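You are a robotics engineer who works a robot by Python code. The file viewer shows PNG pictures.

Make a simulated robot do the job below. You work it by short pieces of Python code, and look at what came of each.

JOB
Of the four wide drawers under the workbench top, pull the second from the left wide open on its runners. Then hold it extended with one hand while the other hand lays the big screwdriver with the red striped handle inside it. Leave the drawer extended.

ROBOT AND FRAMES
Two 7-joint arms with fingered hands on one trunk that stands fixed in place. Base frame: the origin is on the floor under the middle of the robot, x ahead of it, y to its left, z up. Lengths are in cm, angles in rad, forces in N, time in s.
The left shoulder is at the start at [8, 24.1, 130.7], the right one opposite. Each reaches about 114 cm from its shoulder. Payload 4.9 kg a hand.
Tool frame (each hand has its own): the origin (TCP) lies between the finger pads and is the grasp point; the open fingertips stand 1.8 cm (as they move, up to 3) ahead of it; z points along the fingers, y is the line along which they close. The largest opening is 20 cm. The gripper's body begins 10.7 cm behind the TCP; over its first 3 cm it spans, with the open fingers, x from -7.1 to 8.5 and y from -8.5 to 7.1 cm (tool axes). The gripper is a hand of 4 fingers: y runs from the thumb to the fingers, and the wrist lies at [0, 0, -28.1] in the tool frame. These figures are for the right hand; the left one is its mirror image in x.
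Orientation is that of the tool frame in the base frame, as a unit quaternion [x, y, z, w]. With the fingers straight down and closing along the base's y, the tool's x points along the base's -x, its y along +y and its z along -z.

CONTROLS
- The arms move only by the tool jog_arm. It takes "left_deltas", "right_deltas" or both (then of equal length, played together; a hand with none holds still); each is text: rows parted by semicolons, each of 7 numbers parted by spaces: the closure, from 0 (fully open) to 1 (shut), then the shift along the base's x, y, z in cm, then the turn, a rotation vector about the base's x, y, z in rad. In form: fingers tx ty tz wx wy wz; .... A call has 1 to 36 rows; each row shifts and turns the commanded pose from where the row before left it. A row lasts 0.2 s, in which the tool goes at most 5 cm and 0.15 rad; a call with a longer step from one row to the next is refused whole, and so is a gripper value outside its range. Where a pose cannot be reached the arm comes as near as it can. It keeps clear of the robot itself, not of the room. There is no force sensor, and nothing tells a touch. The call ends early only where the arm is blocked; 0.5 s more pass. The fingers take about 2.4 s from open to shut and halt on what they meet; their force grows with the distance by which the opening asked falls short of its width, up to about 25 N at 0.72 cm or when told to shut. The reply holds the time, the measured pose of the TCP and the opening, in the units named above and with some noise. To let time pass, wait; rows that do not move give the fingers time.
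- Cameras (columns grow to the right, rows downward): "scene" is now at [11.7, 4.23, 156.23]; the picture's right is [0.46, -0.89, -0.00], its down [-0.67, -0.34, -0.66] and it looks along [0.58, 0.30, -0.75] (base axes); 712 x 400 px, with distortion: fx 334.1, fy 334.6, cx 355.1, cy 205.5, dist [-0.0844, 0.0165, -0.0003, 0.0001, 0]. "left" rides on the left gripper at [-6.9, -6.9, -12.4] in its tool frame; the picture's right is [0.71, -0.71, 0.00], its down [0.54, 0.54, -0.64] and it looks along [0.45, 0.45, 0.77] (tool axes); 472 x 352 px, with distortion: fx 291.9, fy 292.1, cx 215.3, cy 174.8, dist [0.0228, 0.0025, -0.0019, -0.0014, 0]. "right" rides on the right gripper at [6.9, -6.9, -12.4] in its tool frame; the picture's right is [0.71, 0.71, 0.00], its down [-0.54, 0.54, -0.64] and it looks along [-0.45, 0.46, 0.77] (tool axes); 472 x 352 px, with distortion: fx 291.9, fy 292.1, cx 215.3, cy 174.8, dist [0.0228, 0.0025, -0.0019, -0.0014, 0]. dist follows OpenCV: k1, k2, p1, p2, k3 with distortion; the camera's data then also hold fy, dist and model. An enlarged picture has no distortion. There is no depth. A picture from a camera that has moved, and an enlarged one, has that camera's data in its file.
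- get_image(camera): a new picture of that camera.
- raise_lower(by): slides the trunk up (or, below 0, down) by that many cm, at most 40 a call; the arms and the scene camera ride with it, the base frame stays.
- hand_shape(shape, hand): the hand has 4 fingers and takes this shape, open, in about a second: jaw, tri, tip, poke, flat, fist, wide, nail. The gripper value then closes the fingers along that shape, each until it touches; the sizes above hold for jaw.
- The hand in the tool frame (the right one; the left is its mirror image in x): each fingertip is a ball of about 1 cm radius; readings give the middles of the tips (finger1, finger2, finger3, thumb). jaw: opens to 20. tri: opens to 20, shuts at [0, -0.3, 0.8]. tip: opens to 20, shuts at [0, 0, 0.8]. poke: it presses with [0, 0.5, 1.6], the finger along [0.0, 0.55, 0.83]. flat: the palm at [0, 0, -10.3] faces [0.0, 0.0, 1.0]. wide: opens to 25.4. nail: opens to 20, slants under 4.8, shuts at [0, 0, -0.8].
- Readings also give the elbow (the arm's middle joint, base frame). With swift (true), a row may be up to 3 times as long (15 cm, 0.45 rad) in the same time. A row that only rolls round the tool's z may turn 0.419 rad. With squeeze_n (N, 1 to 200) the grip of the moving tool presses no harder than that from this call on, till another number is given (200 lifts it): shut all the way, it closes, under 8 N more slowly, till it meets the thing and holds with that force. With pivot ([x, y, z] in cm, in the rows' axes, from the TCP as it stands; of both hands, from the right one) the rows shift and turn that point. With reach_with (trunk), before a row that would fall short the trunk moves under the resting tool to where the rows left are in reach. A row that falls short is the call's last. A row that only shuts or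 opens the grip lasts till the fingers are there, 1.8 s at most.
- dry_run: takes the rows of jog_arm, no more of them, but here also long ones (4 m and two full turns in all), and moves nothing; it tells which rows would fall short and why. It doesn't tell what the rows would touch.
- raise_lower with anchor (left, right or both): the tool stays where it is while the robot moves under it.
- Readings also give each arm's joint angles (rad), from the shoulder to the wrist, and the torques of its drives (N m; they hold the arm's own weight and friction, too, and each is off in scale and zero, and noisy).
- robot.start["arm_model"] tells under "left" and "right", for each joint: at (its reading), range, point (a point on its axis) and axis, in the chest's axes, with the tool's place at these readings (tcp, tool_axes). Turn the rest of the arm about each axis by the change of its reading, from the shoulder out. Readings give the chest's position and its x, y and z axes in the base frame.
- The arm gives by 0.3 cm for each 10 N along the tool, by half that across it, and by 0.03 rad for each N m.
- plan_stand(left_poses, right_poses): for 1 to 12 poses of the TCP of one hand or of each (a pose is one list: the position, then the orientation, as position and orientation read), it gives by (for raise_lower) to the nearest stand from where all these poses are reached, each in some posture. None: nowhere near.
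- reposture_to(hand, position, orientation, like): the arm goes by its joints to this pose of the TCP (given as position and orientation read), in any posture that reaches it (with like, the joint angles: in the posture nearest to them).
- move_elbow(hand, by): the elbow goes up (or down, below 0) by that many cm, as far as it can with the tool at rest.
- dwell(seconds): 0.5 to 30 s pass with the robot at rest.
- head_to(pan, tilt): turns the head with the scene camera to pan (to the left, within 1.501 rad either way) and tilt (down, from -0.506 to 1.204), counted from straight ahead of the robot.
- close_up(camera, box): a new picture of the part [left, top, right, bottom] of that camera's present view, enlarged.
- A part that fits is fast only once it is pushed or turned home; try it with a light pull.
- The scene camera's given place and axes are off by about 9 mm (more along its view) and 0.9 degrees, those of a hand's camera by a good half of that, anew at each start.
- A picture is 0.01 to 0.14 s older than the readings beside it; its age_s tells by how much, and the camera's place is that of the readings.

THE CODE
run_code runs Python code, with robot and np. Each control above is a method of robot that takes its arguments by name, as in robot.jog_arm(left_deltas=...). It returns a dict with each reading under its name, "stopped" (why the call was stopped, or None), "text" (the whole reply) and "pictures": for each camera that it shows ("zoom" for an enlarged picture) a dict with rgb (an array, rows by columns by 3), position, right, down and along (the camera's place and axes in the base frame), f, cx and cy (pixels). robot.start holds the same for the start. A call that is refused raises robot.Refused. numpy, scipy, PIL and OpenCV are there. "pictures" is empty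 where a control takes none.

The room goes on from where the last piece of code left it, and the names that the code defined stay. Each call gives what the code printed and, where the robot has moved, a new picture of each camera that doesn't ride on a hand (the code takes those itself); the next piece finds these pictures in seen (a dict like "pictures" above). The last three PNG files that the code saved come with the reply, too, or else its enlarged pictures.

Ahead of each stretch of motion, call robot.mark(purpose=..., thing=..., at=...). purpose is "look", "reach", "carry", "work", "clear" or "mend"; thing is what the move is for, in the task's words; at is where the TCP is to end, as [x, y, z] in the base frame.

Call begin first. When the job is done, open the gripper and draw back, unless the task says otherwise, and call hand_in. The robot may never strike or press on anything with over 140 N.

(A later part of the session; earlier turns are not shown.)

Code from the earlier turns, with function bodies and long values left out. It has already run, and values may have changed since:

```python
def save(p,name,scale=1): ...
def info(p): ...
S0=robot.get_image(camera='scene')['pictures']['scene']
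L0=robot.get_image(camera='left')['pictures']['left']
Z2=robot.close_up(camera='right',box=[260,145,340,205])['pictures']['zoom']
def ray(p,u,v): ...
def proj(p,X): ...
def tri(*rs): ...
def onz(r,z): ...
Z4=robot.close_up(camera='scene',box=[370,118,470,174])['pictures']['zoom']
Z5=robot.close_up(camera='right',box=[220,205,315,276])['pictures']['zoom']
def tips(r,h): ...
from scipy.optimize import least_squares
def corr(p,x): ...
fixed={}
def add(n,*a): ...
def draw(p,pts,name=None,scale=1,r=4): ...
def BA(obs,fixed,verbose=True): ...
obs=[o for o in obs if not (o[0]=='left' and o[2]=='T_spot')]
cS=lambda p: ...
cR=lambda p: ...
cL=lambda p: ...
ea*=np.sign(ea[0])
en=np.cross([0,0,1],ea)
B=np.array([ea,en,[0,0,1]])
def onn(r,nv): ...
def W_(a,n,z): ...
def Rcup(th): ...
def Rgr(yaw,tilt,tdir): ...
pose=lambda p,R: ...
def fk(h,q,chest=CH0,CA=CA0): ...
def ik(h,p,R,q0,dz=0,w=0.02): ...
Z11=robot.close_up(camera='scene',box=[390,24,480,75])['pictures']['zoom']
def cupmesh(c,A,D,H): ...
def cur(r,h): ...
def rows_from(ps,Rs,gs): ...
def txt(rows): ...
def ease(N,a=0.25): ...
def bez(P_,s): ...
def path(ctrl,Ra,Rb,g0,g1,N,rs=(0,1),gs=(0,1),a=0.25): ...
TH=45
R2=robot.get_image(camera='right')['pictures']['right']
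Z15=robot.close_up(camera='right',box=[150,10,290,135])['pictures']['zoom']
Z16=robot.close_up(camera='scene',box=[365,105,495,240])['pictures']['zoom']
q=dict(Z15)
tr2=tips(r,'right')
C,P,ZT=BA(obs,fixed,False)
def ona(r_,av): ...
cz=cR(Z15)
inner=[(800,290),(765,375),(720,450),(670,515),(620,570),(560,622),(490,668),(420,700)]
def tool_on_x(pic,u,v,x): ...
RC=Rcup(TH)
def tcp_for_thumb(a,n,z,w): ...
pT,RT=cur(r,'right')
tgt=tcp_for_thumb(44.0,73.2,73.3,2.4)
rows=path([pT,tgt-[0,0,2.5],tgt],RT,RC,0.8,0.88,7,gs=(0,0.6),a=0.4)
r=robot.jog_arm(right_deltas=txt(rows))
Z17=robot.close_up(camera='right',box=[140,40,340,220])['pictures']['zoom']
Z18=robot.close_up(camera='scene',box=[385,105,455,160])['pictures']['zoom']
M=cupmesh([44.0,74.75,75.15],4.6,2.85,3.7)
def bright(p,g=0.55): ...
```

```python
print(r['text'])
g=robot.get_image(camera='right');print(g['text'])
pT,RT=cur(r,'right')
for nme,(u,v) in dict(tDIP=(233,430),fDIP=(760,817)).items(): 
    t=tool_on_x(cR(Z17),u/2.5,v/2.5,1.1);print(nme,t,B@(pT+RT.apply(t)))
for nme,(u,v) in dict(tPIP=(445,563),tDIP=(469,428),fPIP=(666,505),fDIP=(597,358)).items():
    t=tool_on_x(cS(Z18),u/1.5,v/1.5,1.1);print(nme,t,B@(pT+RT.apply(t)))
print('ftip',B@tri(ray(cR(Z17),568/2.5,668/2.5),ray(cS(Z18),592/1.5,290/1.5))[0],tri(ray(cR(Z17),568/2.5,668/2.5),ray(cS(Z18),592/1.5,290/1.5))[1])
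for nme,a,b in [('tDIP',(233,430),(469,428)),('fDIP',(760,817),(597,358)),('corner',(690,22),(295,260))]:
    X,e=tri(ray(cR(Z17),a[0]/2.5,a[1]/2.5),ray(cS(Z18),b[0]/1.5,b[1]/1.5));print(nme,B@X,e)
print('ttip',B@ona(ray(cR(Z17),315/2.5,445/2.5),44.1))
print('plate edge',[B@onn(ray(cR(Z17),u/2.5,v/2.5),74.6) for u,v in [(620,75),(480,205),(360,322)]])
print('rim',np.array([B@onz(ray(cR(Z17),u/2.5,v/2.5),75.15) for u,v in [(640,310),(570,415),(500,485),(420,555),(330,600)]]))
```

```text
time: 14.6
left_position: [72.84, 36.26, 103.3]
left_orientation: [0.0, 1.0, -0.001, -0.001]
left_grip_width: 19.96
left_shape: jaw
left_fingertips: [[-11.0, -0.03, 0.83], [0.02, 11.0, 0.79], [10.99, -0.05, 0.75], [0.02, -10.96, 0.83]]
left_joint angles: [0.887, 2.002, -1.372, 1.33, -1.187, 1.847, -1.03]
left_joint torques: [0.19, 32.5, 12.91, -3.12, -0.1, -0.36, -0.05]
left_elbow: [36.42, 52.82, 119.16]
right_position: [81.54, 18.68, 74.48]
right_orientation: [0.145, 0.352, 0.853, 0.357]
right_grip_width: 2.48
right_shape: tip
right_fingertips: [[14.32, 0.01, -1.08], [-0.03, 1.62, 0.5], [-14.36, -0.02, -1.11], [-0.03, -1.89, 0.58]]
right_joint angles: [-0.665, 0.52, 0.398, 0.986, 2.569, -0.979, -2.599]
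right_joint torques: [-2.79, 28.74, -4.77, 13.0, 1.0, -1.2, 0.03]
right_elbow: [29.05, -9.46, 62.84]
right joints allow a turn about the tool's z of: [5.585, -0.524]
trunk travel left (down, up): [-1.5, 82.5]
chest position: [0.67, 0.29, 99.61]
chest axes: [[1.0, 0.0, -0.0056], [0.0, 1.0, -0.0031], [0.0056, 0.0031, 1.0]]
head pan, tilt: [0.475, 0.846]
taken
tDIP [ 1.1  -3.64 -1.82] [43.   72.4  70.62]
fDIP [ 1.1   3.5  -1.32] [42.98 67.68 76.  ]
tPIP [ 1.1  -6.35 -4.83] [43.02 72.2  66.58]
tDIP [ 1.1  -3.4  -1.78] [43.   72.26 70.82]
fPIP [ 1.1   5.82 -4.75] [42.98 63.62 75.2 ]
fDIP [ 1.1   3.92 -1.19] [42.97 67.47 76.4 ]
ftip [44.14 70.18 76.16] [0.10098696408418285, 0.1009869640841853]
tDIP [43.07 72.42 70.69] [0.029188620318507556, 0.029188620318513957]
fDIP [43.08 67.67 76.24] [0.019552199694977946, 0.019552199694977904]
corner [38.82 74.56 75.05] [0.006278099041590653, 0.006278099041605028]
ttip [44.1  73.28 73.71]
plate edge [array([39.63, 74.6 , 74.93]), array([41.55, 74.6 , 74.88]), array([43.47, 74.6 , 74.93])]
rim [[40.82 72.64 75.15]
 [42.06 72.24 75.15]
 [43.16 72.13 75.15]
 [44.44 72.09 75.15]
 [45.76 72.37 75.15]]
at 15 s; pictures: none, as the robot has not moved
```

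```python
def row(g,a=0,n=0,z=0,w=(0,0,0)): return [g,*W_(a,n,z),*w]
rows=[row(.88,0,.1,.6),row(.88,0,.05,.9),row(.88,0,0,.7),row(.92,0,.2,0),row(.96,0,.2,-.15),row(1,0,.1,-.1),row(1)]
r=robot.jog_arm(right_deltas=txt(rows))
def rep(r,h='right'):
    p,R=cur(r,h)
    print('t',r['time'],'stopped',r['stopped'],'w',r[h+'_grip_width'],'\n q',r[h+'_joint angles'],'\n tau',r[h+'_joint torques'],'\n pos',p,'bench',B@p,'\n tips',r[h+'_fingertips'],'\n',(tips(r,h)@B.T).tolist() and np.round(tips(r,h)@B.T,2).tolist())
rep(r);print((cur(r,'right')[1]*RC.inv()).as_rotvec()*57.3)
Z17=robot.close_up(camera='right',box=[140,40,340,220])['pictures']['zoom']
Z18=robot.close_up(camera='scene',box=[385,100,455,155])['pictures']['zoom']
draw(bright(cR(Z17)),np.r_[M[:25],tips(r,'right')],'z1.png',2.5,r=2)
draw(bright(cS(Z18)),np.r_[M[:25],tips(r,'right')],'z2.png',1.5,r=2)
```

```text
t 16.5 stopped None w 2.12 
 q [-0.724, 0.548, 0.503, 1.011, 2.487, -0.97, -2.553] 
 tau [-0.81, 25.78, -4.18, 10.08, 0.65, -0.03, 0.11] 
 pos [81.94 19.14 76.31] bench [44.04 71.7  76.31] 
 tips [[12.36, 0.02, 0.18], [-0.02, 0.54, -0.15], [-12.36, 0.07, 0.26], [-0.03, -1.43, 0.48]] 
 [[31.68, 71.81, 76.43], [44.06, 71.21, 76.58], [56.4, 71.84, 76.57], [44.07, 73.06, 75.66]]
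[ 0.44 -0.63  0.02]
at 16 s; pictures: scene, z1.png, z2.png
```

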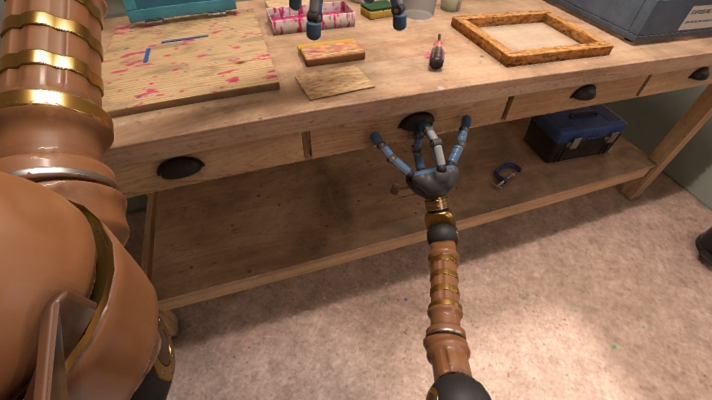

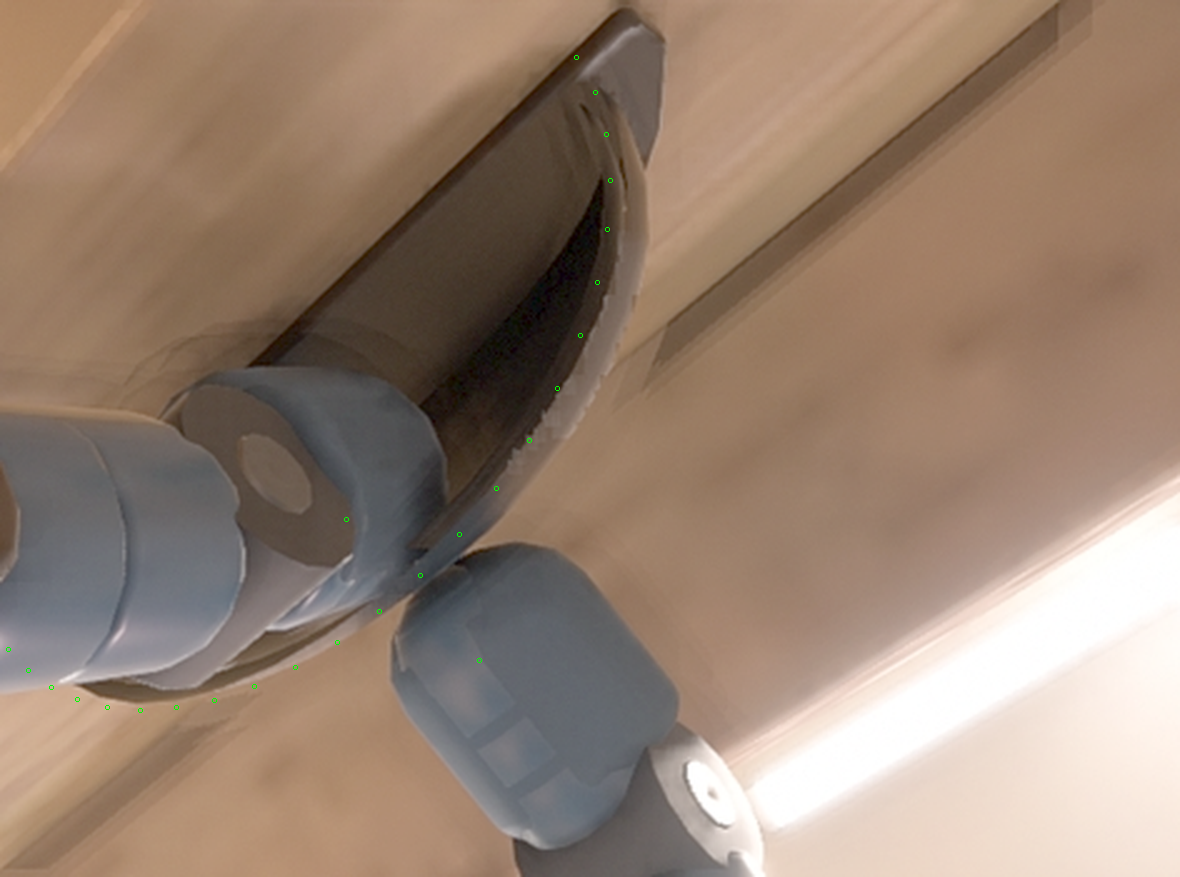

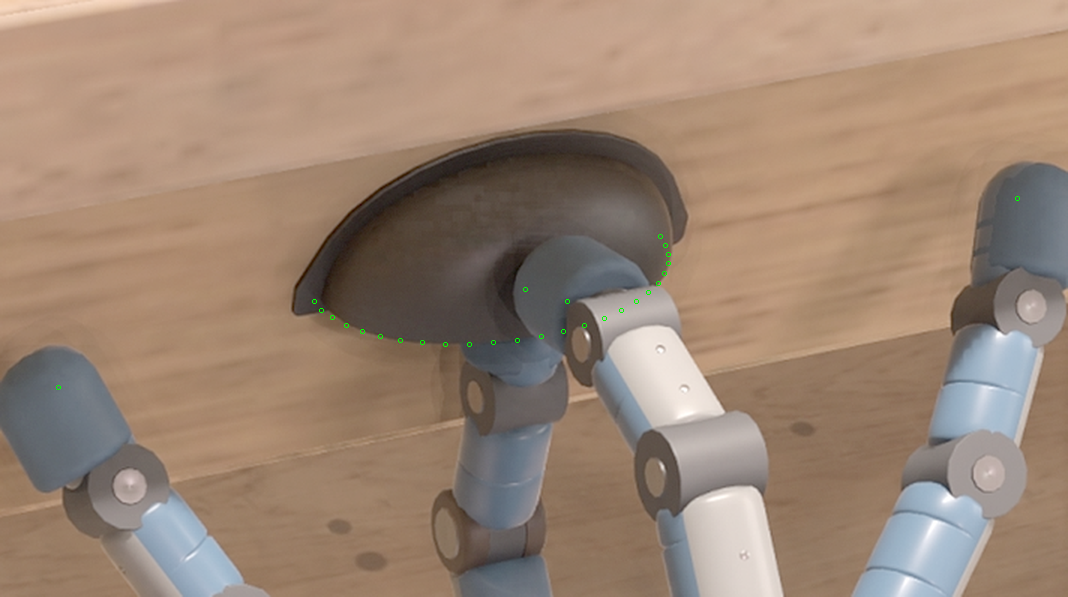

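```python
robot.mark(purpose='work',thing='second drawer from the left: pull it wide open',at=[float(v) for v in W_(44,36,76.3)])
rows=[row(1,0,-d,0) for d in (.3,.6,1,1.3,1.5,1.5,1.5,1.3,1,.6)]
r=robot.jog_arm(right_deltas=txt(rows));rep(r);print((cur(r,'right')[1]*RC.inv()).as_rotvec()*57.3)
Z17=robot.close_up(camera='right',box=[0,0,472,352])['pictures']['zoom']
Z18=robot.close_up(camera='scene',box=[280,70,580,240])['pictures']['zoom']
save(bright(Z17),'z1.png',2)
draw(bright(cS(Z18),.8),M[:25]-10.6*en,'z2.png',2,r=1)
```

```text
t 19.1 stopped None w 2.07 
 q [-0.805, 0.284, 0.534, 1.396, 2.536, -0.853, -2.449] 
 tau [-2.52, 19.02, -3.92, 13.7, 0.94, -1.35, 0.1] 
 pos [74.67 11.9  76.43] bench [44.07 61.44 76.43] 
 tips [[11.61, 0.02, 0.6], [-0.01, 0.33, -0.16], [-11.58, 0.02, 0.65], [-0.05, -1.54, 0.64]] 
 [[32.46, 61.86, 76.87], [44.08, 61.09, 76.55], [55.65, 61.87, 76.91], [44.12, 62.99, 75.81]]
[ 0.39 -0.38 -0.08]
at 19 s; pictures: scene, z1.png, z2.png
```

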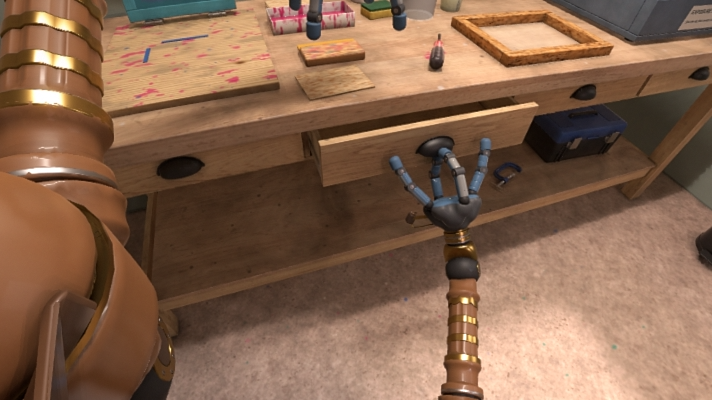

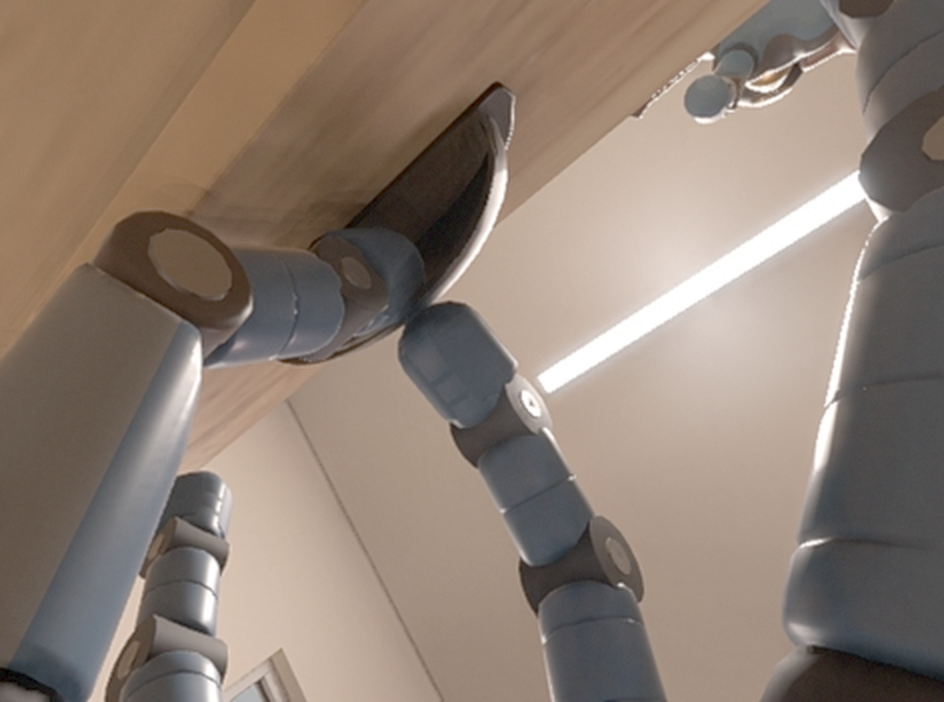

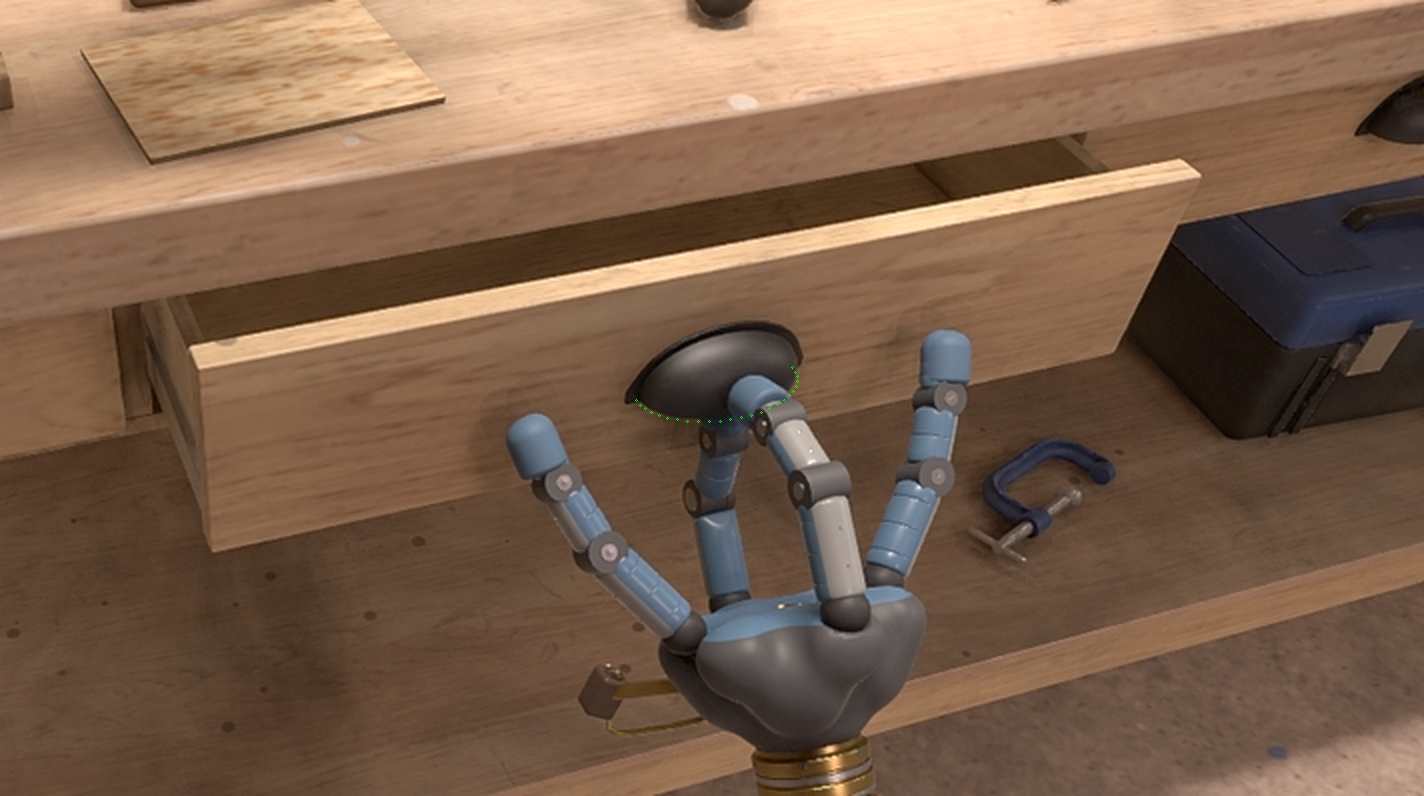

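```python
rows=[row(1,0,-d,0) for d in (.6,1.2,1.8,2,2,2,1.7,1.3,.9,.5)]
r=robot.jog_arm(right_deltas=txt(rows));rep(r);print((cur(r,'right')[1]*RC.inv()).as_rotvec()*57.3)
Z18=robot.close_up(camera='scene',box=[280,80,600,260])['pictures']['zoom']
Z19=robot.close_up(camera='scene',box=[290,120,400,240])['pictures']['zoom']
draw(bright(cS(Z18),.8),M[:25]-24.3*en,'z2.png',2,r=1);save(bright(Z19),'z1.png',2)
```

```text
t 21.4 stopped None w 1.95 
 q [-0.84, -0.04, 0.541, 1.745, 2.688, -0.777, -2.436] 
 tau [-2.09, 10.62, -2.38, 14.79, 0.91, -2.15, 0.04] 
 pos [64.66  2.01 76.31] bench [44.06 47.37 76.31] 
 tips [[11.61, 0.02, 0.6], [-0.05, 0.35, -0.08], [-11.58, 0.02, 0.65], [-0.05, -1.54, 0.64]] 
 [[32.45, 47.83, 76.75], [44.11, 47.06, 76.5], [55.64, 47.76, 76.78], [44.11, 48.92, 75.68]]
[ 0.27 -0.26 -0.24]
at 21 s; pictures: scene, z2.png, z1.png
```

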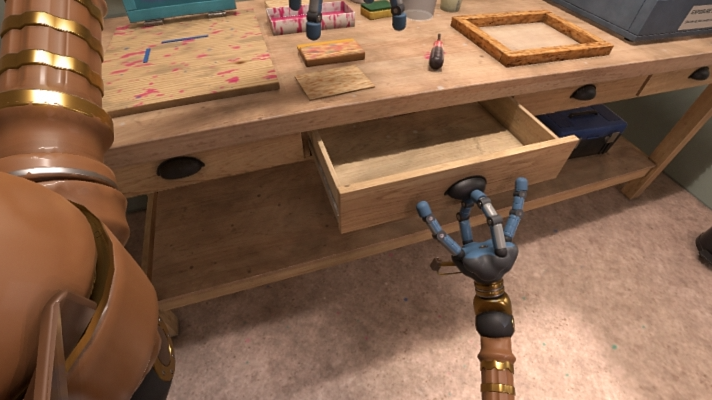

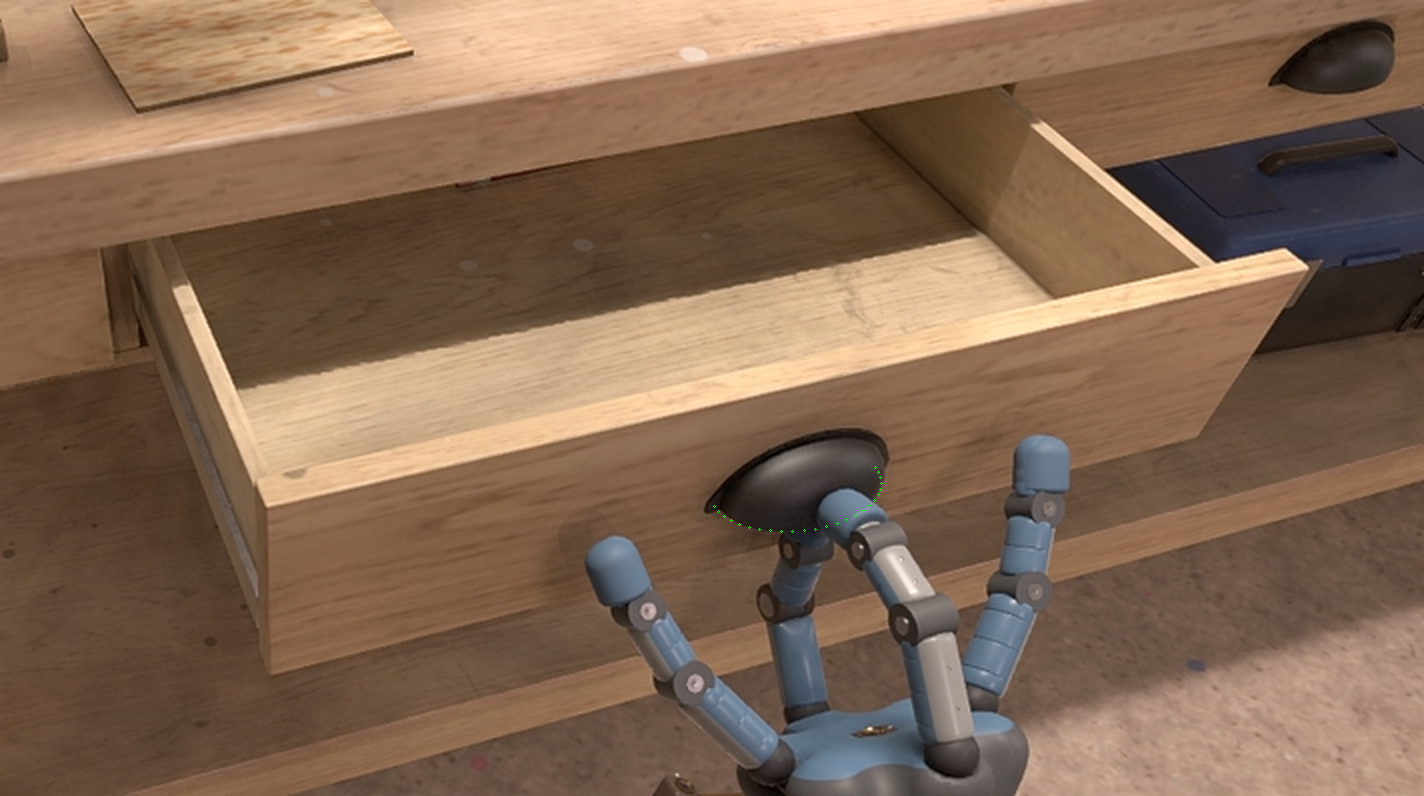

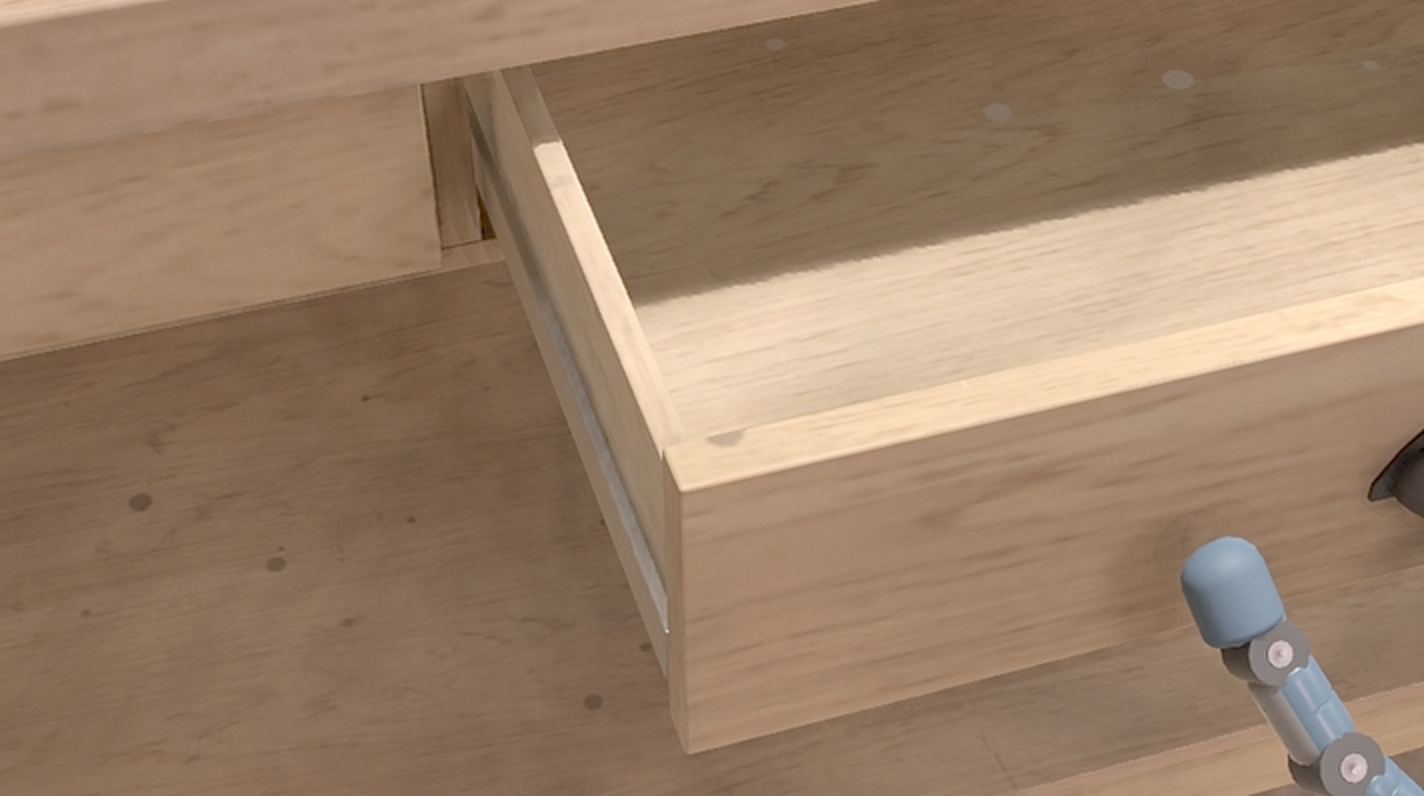

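```python
print('bench back',B@onz(ray(cS(S0),530/2,165/2),ZT),B@onz(ray(cS(S0),980/2,103/2),ZT))
print('pencil',B@onz(ray(cS(Z18),460/2,185/2),73))
ncmd=47.37
def pull(ds):
    global r,ncmd
    r=robot.jog_arm(right_deltas=txt([row(1,0,-d,0) for d in ds]));ncmd-=sum(ds)
    p=B@np.array(r['right_position']);th=r['right_fingertips'][3]
    print('out %.1f'%(71.7-p[1]),p,'lag %.2f'%(p[1]-ncmd),th,r['right_joint torques'],r['stopped'])
    return p[1]-ncmd,th
lag,th=pull([.6,1.1,1.2,1.0,.6])
Z18=robot.close_up(camera='scene',box=[280,80,620,280])['pictures']['zoom']
save(bright(Z18,.7),'z2.png',2)
```

```text
bench back [ 11.88 142.96  87.91] [120.62 143.78  87.91]
pencil [39.13 82.63 73.  ]
out 29.0 [44.14 42.72 76.32] lag -0.15 [-0.05, -1.54, 0.64] [-3.29, 9.02, -2.6, 15.92, 0.91, -2.68, 0.11] None
at 23 s; pictures: scene, z2.png
```

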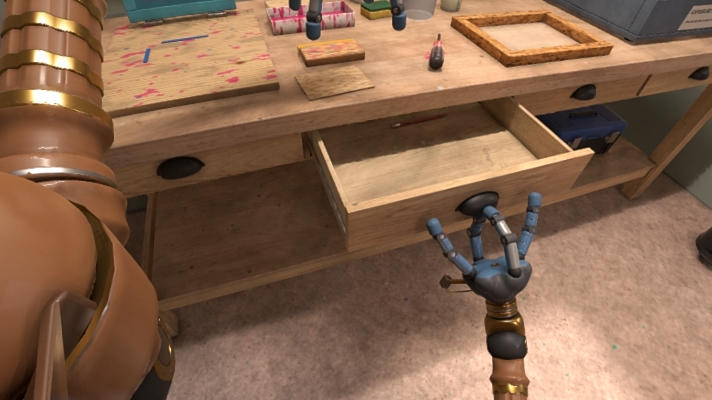

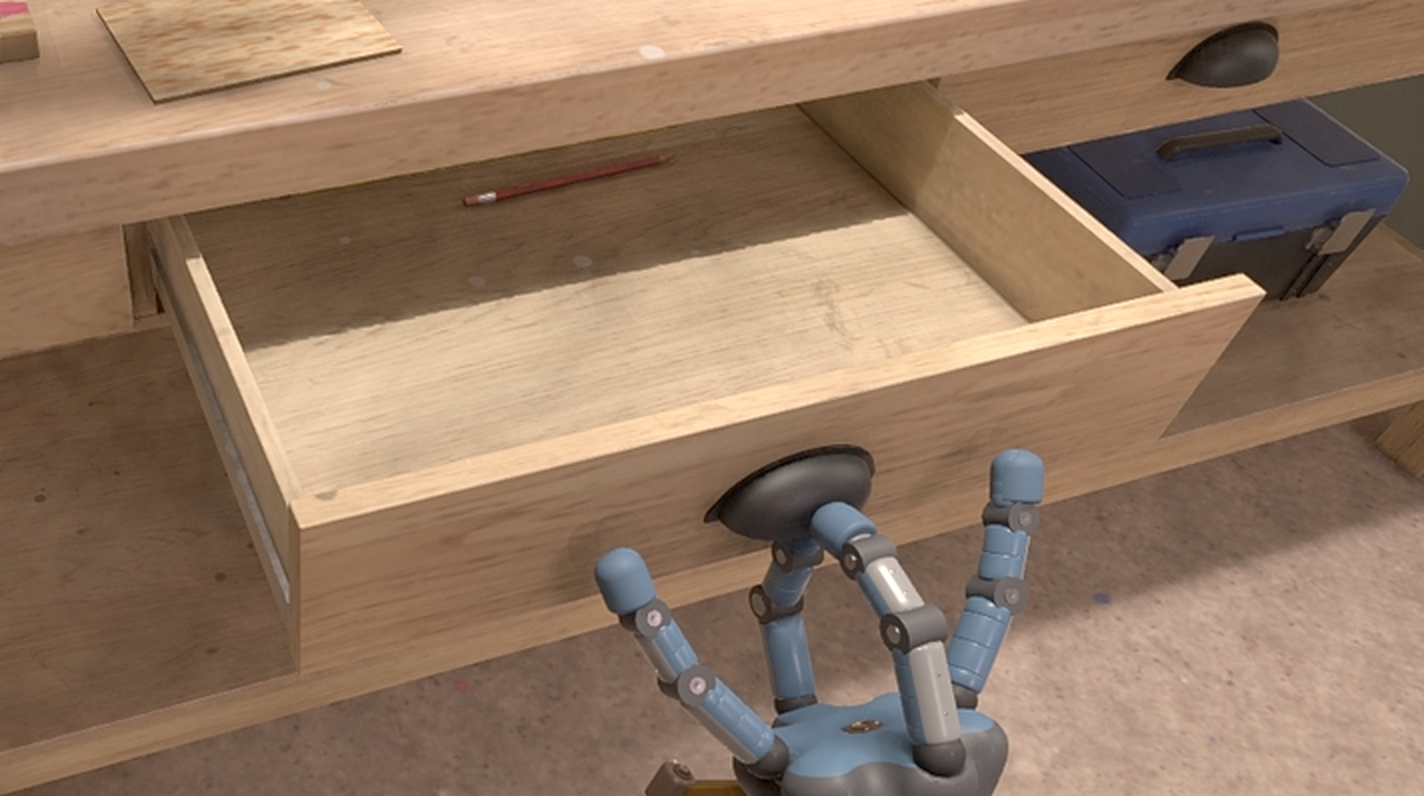

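```python
for i in range(3):
    lag,th=pull([.7,1.1,.7])
    if lag>0.25 or th[1]<-1.75 or r['stopped']: break
Z18=robot.close_up(camera='scene',box=[280,80,660,310])['pictures']['zoom']
save(bright(Z18,.7),'z2.png',2);rep(r)
```

```text
out 31.4 [44.16 40.33 76.26] lag -0.04 [-0.05, -1.54, 0.64] [-4.33, 7.02, -2.76, 14.87, 0.3, -2.58, 0.16] None
out 34.0 [43.97 37.68 76.32] lag -0.19 [-0.05, -1.54, 0.64] [-3.34, 5.59, -2.84, 14.76, 0.51, -2.33, 0.13] None
out 36.4 [44.23 35.3  76.29] lag -0.07 [-0.05, -1.54, 0.64] [-2.6, 4.47, -2.15, 14.94, 0.86, -2.34, 0.16] None
t 25.6 stopped None w 2.03 
 q [-0.557, -0.279, 0.344, 1.955, 2.724, -0.826, -2.375] 
 tau [-2.6, 4.47, -2.15, 14.94, 0.86, -2.34, 0.16] 
 pos [56.2  -6.6  76.29] bench [44.23 35.3  76.29] 
 tips [[11.61, 0.02, 0.6], [0.02, 0.5, -0.15], [-11.58, 0.02, 0.65], [-0.05, -1.54, 0.64]] 
 [[32.62, 35.74, 76.73], [44.2, 34.84, 76.53], [55.81, 35.7, 76.77], [44.28, 36.85, 75.67]]
at 26 s; pictures: scene, z2.png
```

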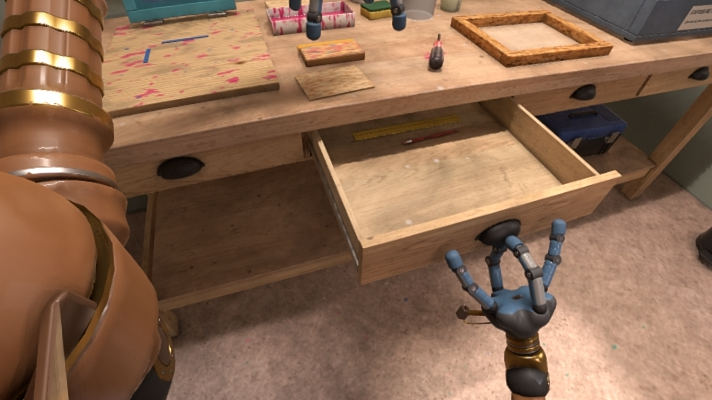

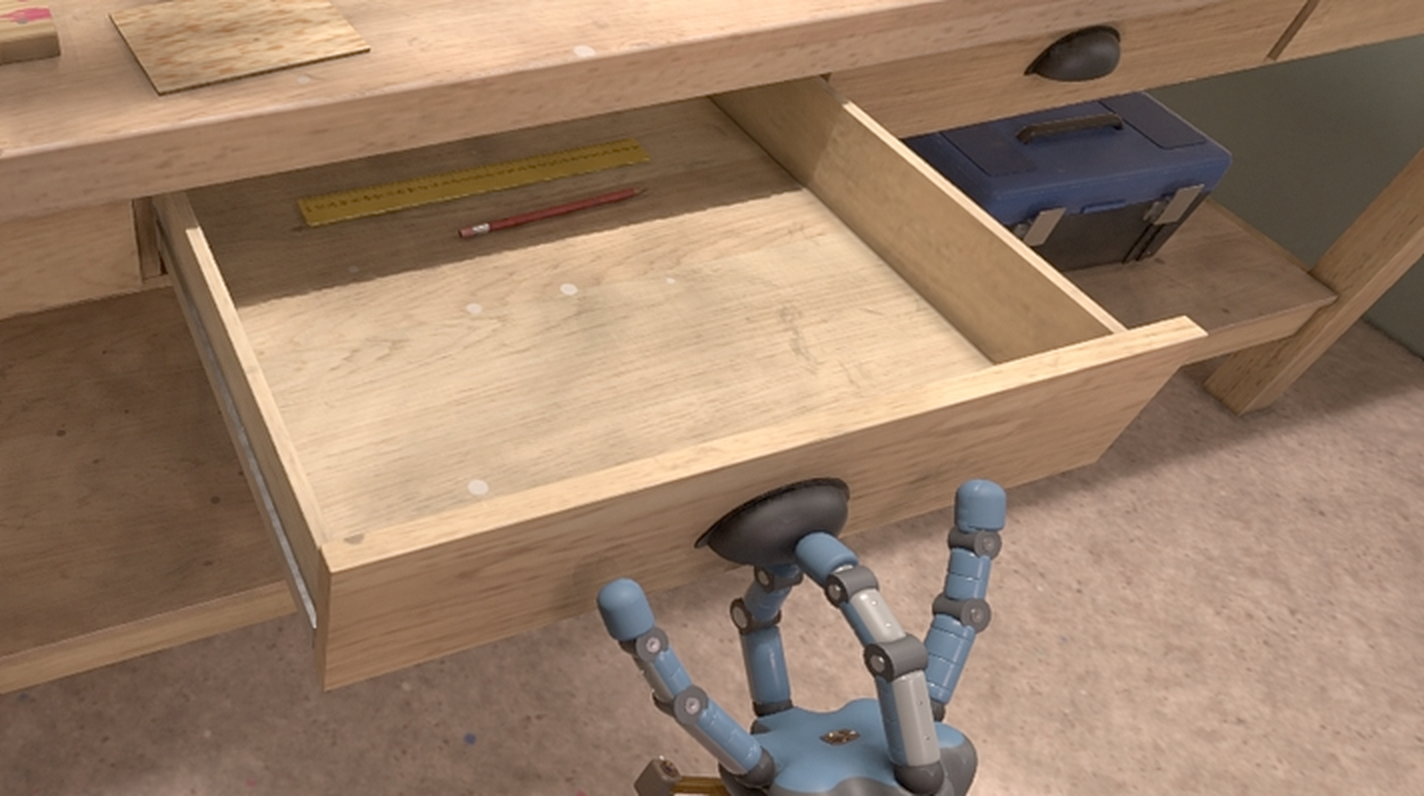

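```python
print(robot.dry_run(right_deltas=txt([row(1,0,-2,0)]*9))['text'])
L1=robot.get_image(camera='left')['pictures']['left']
pts=[]
for rad in (20,25,30):
    pts+=[[rad*np.cos(t),rad*np.sin(t),77] for t in np.linspace(-.8,2,40)]
draw(bright(cL(L1),.7),pts,'l.png',2,r=1)
```

```text
every row is in reach
right fingertips at the last pose, as now bent (base frame): [[35.3, -10.7, 76.7], [42.8, -19.5, 76.5], [51.6, -27.2, 76.7], [44.2, -18.2, 75.6]]
at 26 s; pictures: scene, l.png
```

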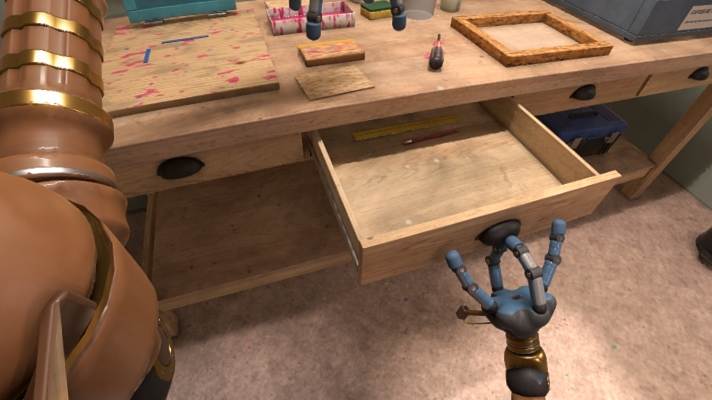

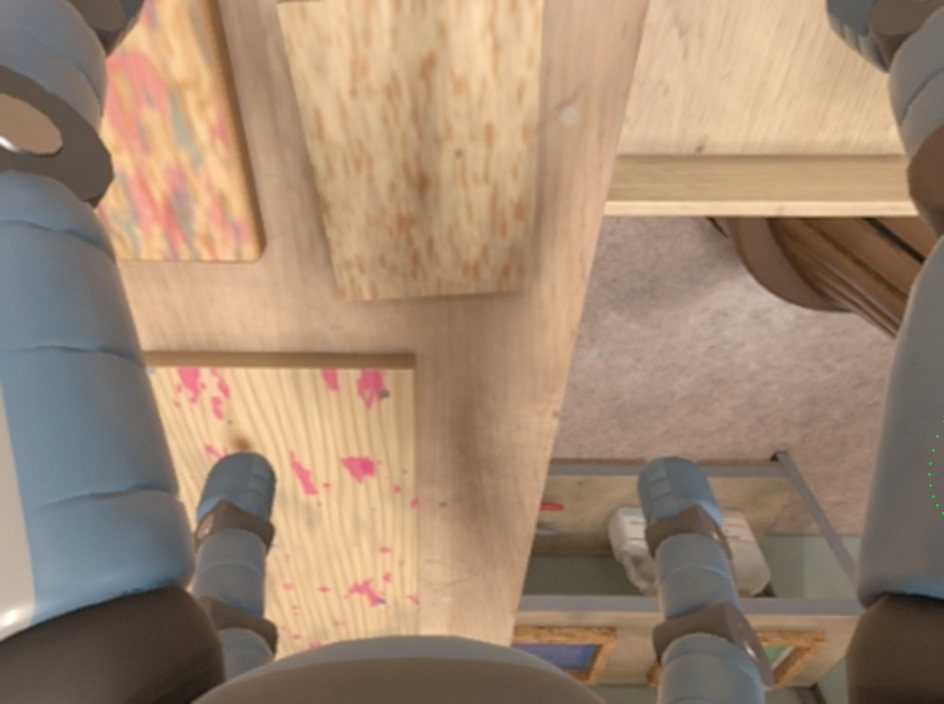

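```python
for uv in [(770,225),(830,280),(890,333),(690,200)]:
    o,d=ray(cL(L0),uv[0]/2,uv[1]/2);t=-(o[:2]@d[:2])/(d[:2]@d[:2]);X=o+t*d;print('column radius',np.hypot(*X[:2]),'z',X[2])
for i in range(3):
    lag,th=pull([.7,1.1,.7])
    if lag>0.25 or th[1]<-1.75 or r['stopped']: break
Z18=robot.close_up(camera='scene',box=[280,80,700,340])['pictures']['zoom']
save(bright(Z18,.7),'z2.png',2);rep(r)
```

```text
column radius 23.30080802037828 z 30.515238486531743
column radius 22.33031255928006 z 49.94996437380124
column radius 21.47544788353268 z 64.2791474742596
column radius 31.287482781259932 z 11.702854901089069
out 38.9 [44.08 32.75 76.26] lag -0.12 [-0.04, -1.41, 0.57] [-3.5, 3.69, -2.66, 15.24, 0.6, -2.67, 0.16] None
out 41.5 [44.23 30.22 76.28] lag -0.15 [-0.04, -1.41, 0.57] [-3.0, 2.58, -2.68, 15.04, 0.84, -2.44, 0.12] None
out 43.9 [44.23 27.81 76.19] lag -0.06 [-0.04, -1.41, 0.57] [-2.61, 1.19, -1.76, 15.18, 0.78, -2.5, 0.15] None
t 28.6 stopped None w 2.03 
 q [-0.321, -0.401, 0.25, 2.047, 2.658, -0.925, -2.244] 
 tau [-2.61, 1.19, -1.76, 15.18, 0.78, -2.5, 0.15] 
 pos [ 50.88 -11.87  76.19] bench [44.23 27.81 76.19] 
 tips [[11.61, 0.02, 0.6], [0.03, 0.51, -0.11], [-11.58, 0.02, 0.65], [-0.04, -1.41, 0.57]] 
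 [[32.62, 28.28, 76.61], [44.2, 27.37, 76.47], [55.81, 28.19, 76.69], [44.28, 29.22, 75.61]]
at 29 s; pictures: scene, z2.png
```

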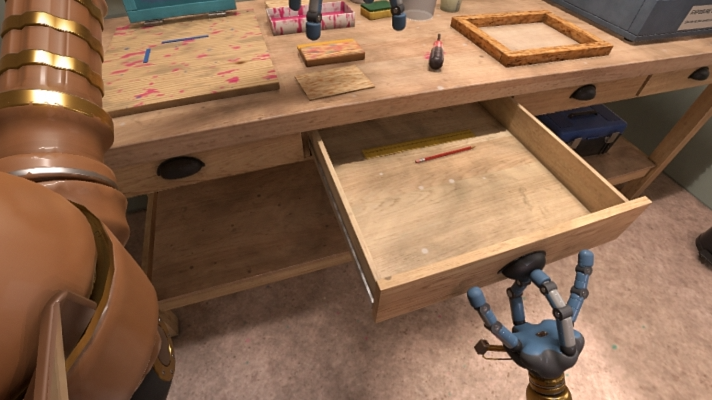

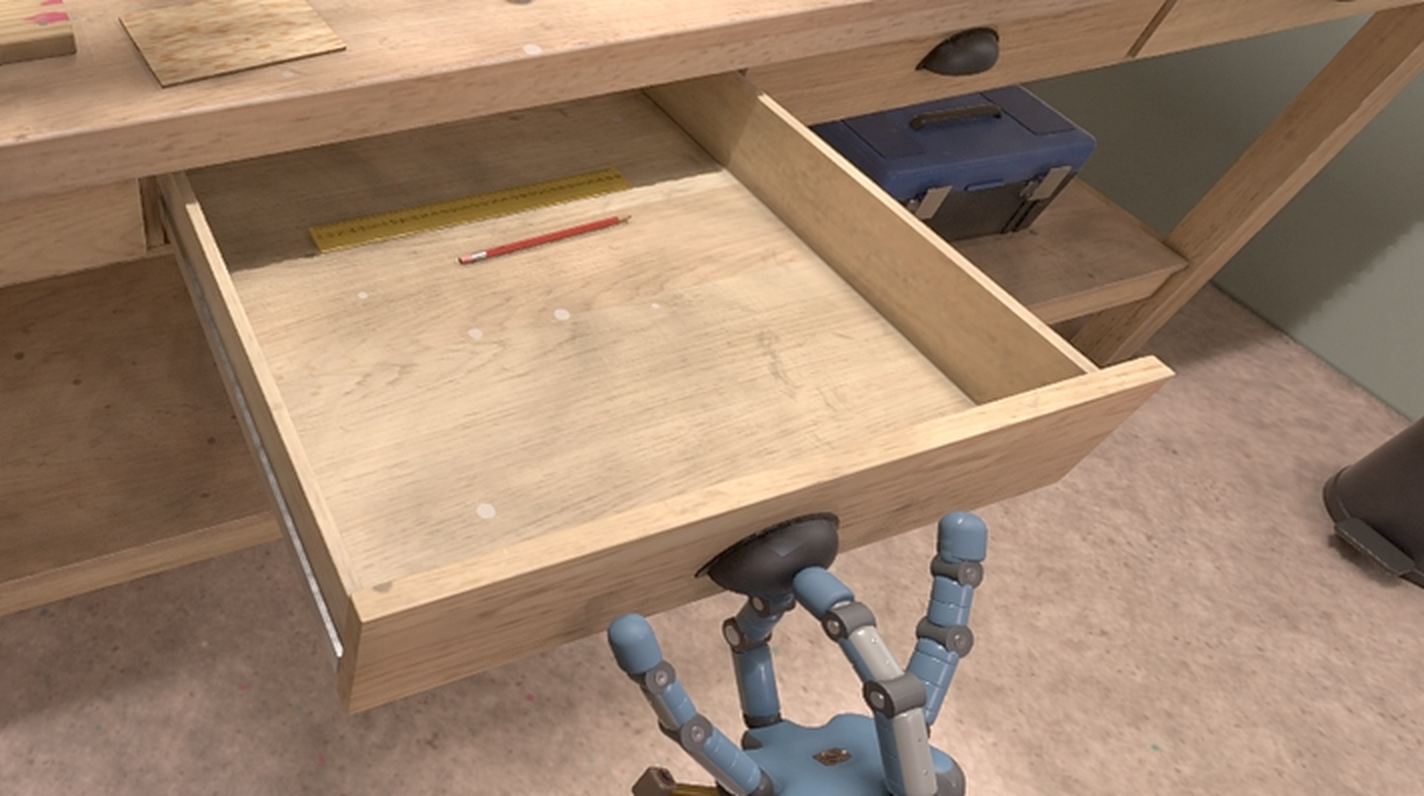

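```python
for i in range(3):
    lag,th=pull([.6,.9,.6])
    if lag>0.2 or th[1]<-1.7 or r['stopped']: break
Z18=robot.close_up(camera='scene',box=[280,80,712,380])['pictures']['zoom']
save(bright(Z18,.7),'z2.png',2);rep(r)
```

```text
out 46.1 [44.24 25.62 76.22] lag -0.15 [-0.04, -1.41, 0.57] [-3.17, -0.34, -2.75, 14.47, 0.49, -2.86, 0.17] None
out 48.1 [44.27 23.58 76.34] lag -0.09 [-0.04, -1.41, 0.57] [-3.7, -1.22, -2.99, 15.39, 0.82, -3.19, 0.19] None
out 50.3 [44.32 21.42 76.31] lag -0.15 [-0.04, -1.41, 0.57] [-1.94, -1.55, -1.98, 15.63, 1.36, -2.56, 0.14] None
t 31.6 stopped None w 2.01 
 q [-0.215, -0.503, 0.269, 2.103, 2.648, -1.023, -2.155] 
 tau [-1.94, -1.55, -1.98, 15.63, 1.36, -2.56, 0.14] 
 pos [ 46.4  -16.43  76.31] bench [44.32 21.42 76.31] 
 tips [[11.61, 0.02, 0.6], [0.01, 0.53, -0.17], [-11.58, 0.02, 0.65], [-0.04, -1.41, 0.57]] 
 [[32.71, 21.84, 76.75], [44.31, 20.92, 76.56], [55.9, 21.84, 76.79], [44.36, 22.83, 75.73]]
at 32 s; pictures: scene, z2.png
```

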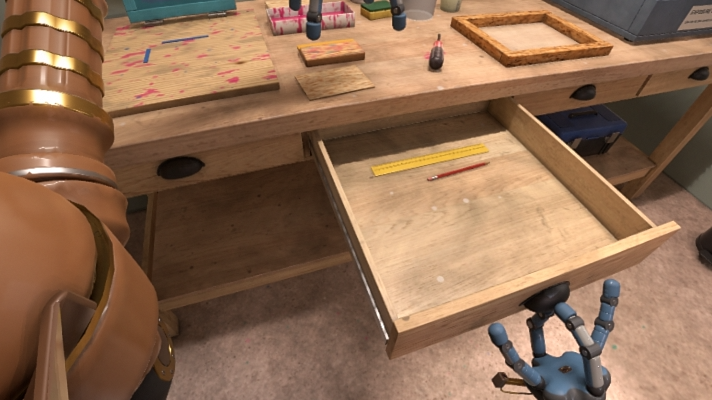

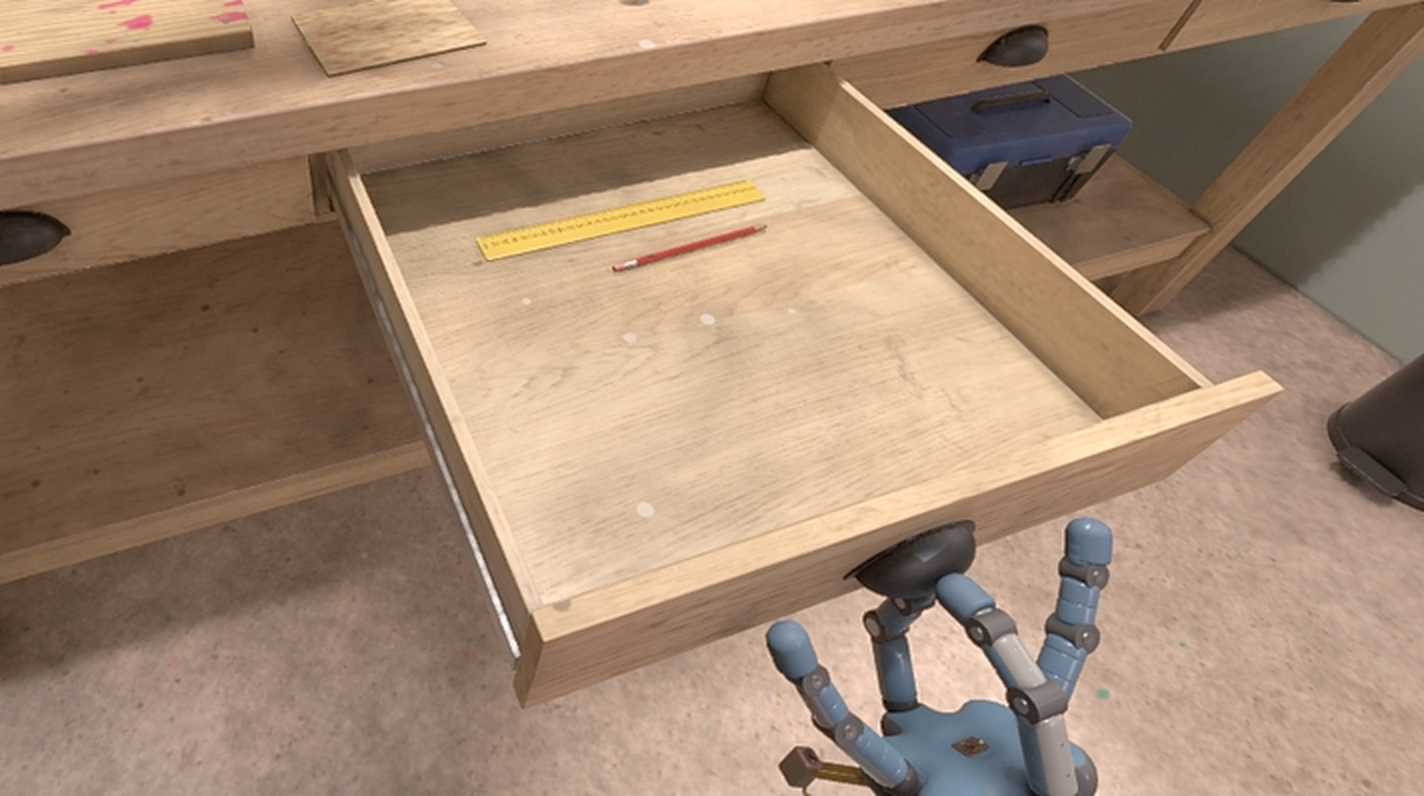

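```python
Zdr=Z18
# drawer floor height: right wall's foot, left wall seen by left camera, spots at two extensions
print('floor via wall foot',[B@ona(ray(cS(Zdr),u/2,v/2),av) for (u,v) in [(765,101),(1103,418)] for av in (68.4,68.9)])
print('front top',B@onn(ray(cS(Zdr),543/2,642/2),74.8-50.3),B@onn(ray(cS(Zdr),1283/2,389/2),74.8-50.3),B@onn(ray(cS(Zdr),525/2,708/2),74.8-50.3))
print('right wall top',[B@onz(ray(cS(Zdr),u/2,v/2),81.5) for u,v in [(1200,386),(1212,383)]])
# screwdriver silhouette fit
sil4=[(287,310),(293,270),(300,235),(307,208),(318,180),(326,150)],[(366,315),(371,270),(375,235),(375,213),(374,185),(376,155)]
sil5=[(440,150),(400,190),(360,230),(333,257),(290,303),(240,352)],[(560,232),(500,272),(450,308),(400,340),(345,370),(290,406)]
sil11=[(451,470),(458,410),(470,350),(484,303)],[(612,460),(618,400),(620,350),(616,312)]
views=[(cS(Z4),sil4,1),(cR(Z5),sil5,1.5),(cS(Z11),sil11,1.5)]
tipP=P['tip']
def axis_from(x): 
    d=np.array([np.cos(x[2])*np.cos(x[3]),np.sin(x[2])*np.cos(x[3]),np.sin(x[3])]);return np.array([87.,x[0],x[1]]),d
def sd(x):
    A,d=axis_from(x);out=[]
    for p,(l,rr),k_ in views:
        for side in (l,rr):
            for u,v in side:
                o,e=ray(p,u/k_,v/k_);nn=np.cross(d,e);nn/=np.linalg.norm(nn)
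                s=np.linalg.lstsq(np.c_[d,-e],o-A,rcond=None)[0][0];out.append((s,abs((o-A)@nn)))
    return np.array(out)
kn=[0,3,6,9,12,15]
def f(x):
    o=sd(x);A,d=axis_from(x)
    return np.r_[o[:,1]-np.interp(o[:,0],kn,x[4:]),np.cross(tipP-A,d)*.7,0.05*np.diff(x[4:])]
s=least_squares(f,[19.8,89.7,0.24,-0.04,1.8,1.8,1.7,1.5,1.2,1.3]);print(s.x,np.degrees(s.x[2:4]),np.abs(s.fun).max())
SA,SD=axis_from(s.x);o=sd(s.x);print(o[np.argsort(o[:,0])].T)
def s_of(p,u,v):
    o,e=ray(p,u,v);return np.linalg.lstsq(np.c_[SD,-e],o-SA,rcond=None)[0][0]
print('butt',s_of(cR(Z5),572/1.5,140/1.5),'black end',s_of(cR(Z5),366/1.5,298/1.5),'collar',s_of(cR(Z5),252/1.5,388/1.5),'tip',(tipP-SA)@SD)
```

```text
floor via wall foot [array([68.4 , 76.99, 73.36]), array([68.9 , 77.51, 72.95]), array([68.4, 29.8, 73.4]), array([68.9 , 29.94, 72.99])]
front top [16.42 24.5  82.61] [70.41 24.5  83.02] [16.62 24.5  71.23]
right wall top [array([67.38, 26.96, 81.5 ]), array([68.44, 26.9 , 81.5 ])]
[19.78 89.52  0.24 -0.03  1.38  1.77  1.73  1.64  1.33  1.12] [13.7  -1.62] 0.17225401189056688
[[ 1.91  2.72  2.73  3.01  3.05  4.37  5.05  5.41  5.55  5.89  6.24  6.33
   7.56  8.15  8.36  8.4   8.68  8.81  9.71  9.77 10.22 10.46 10.9  11.19
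  12.06 12.17 12.48 12.6  14.66 14.92 14.96 14.98]
 [ 1.65  1.68  1.73  1.83  1.69  1.92  1.7   1.71  1.72  1.74  1.65  1.77
   1.68  1.67  1.61  1.65  1.69  1.62  1.55  1.5   1.56  1.5   1.52  1.5
   1.28  1.24  1.28  1.28  1.14  1.14  1.04  1.19]]
butt 0.855910726114157 black end 9.778652530110138 collar 15.471474392684366 tip 23.567123316018225
at 32 s; pictures: none, as the robot has not moved
```

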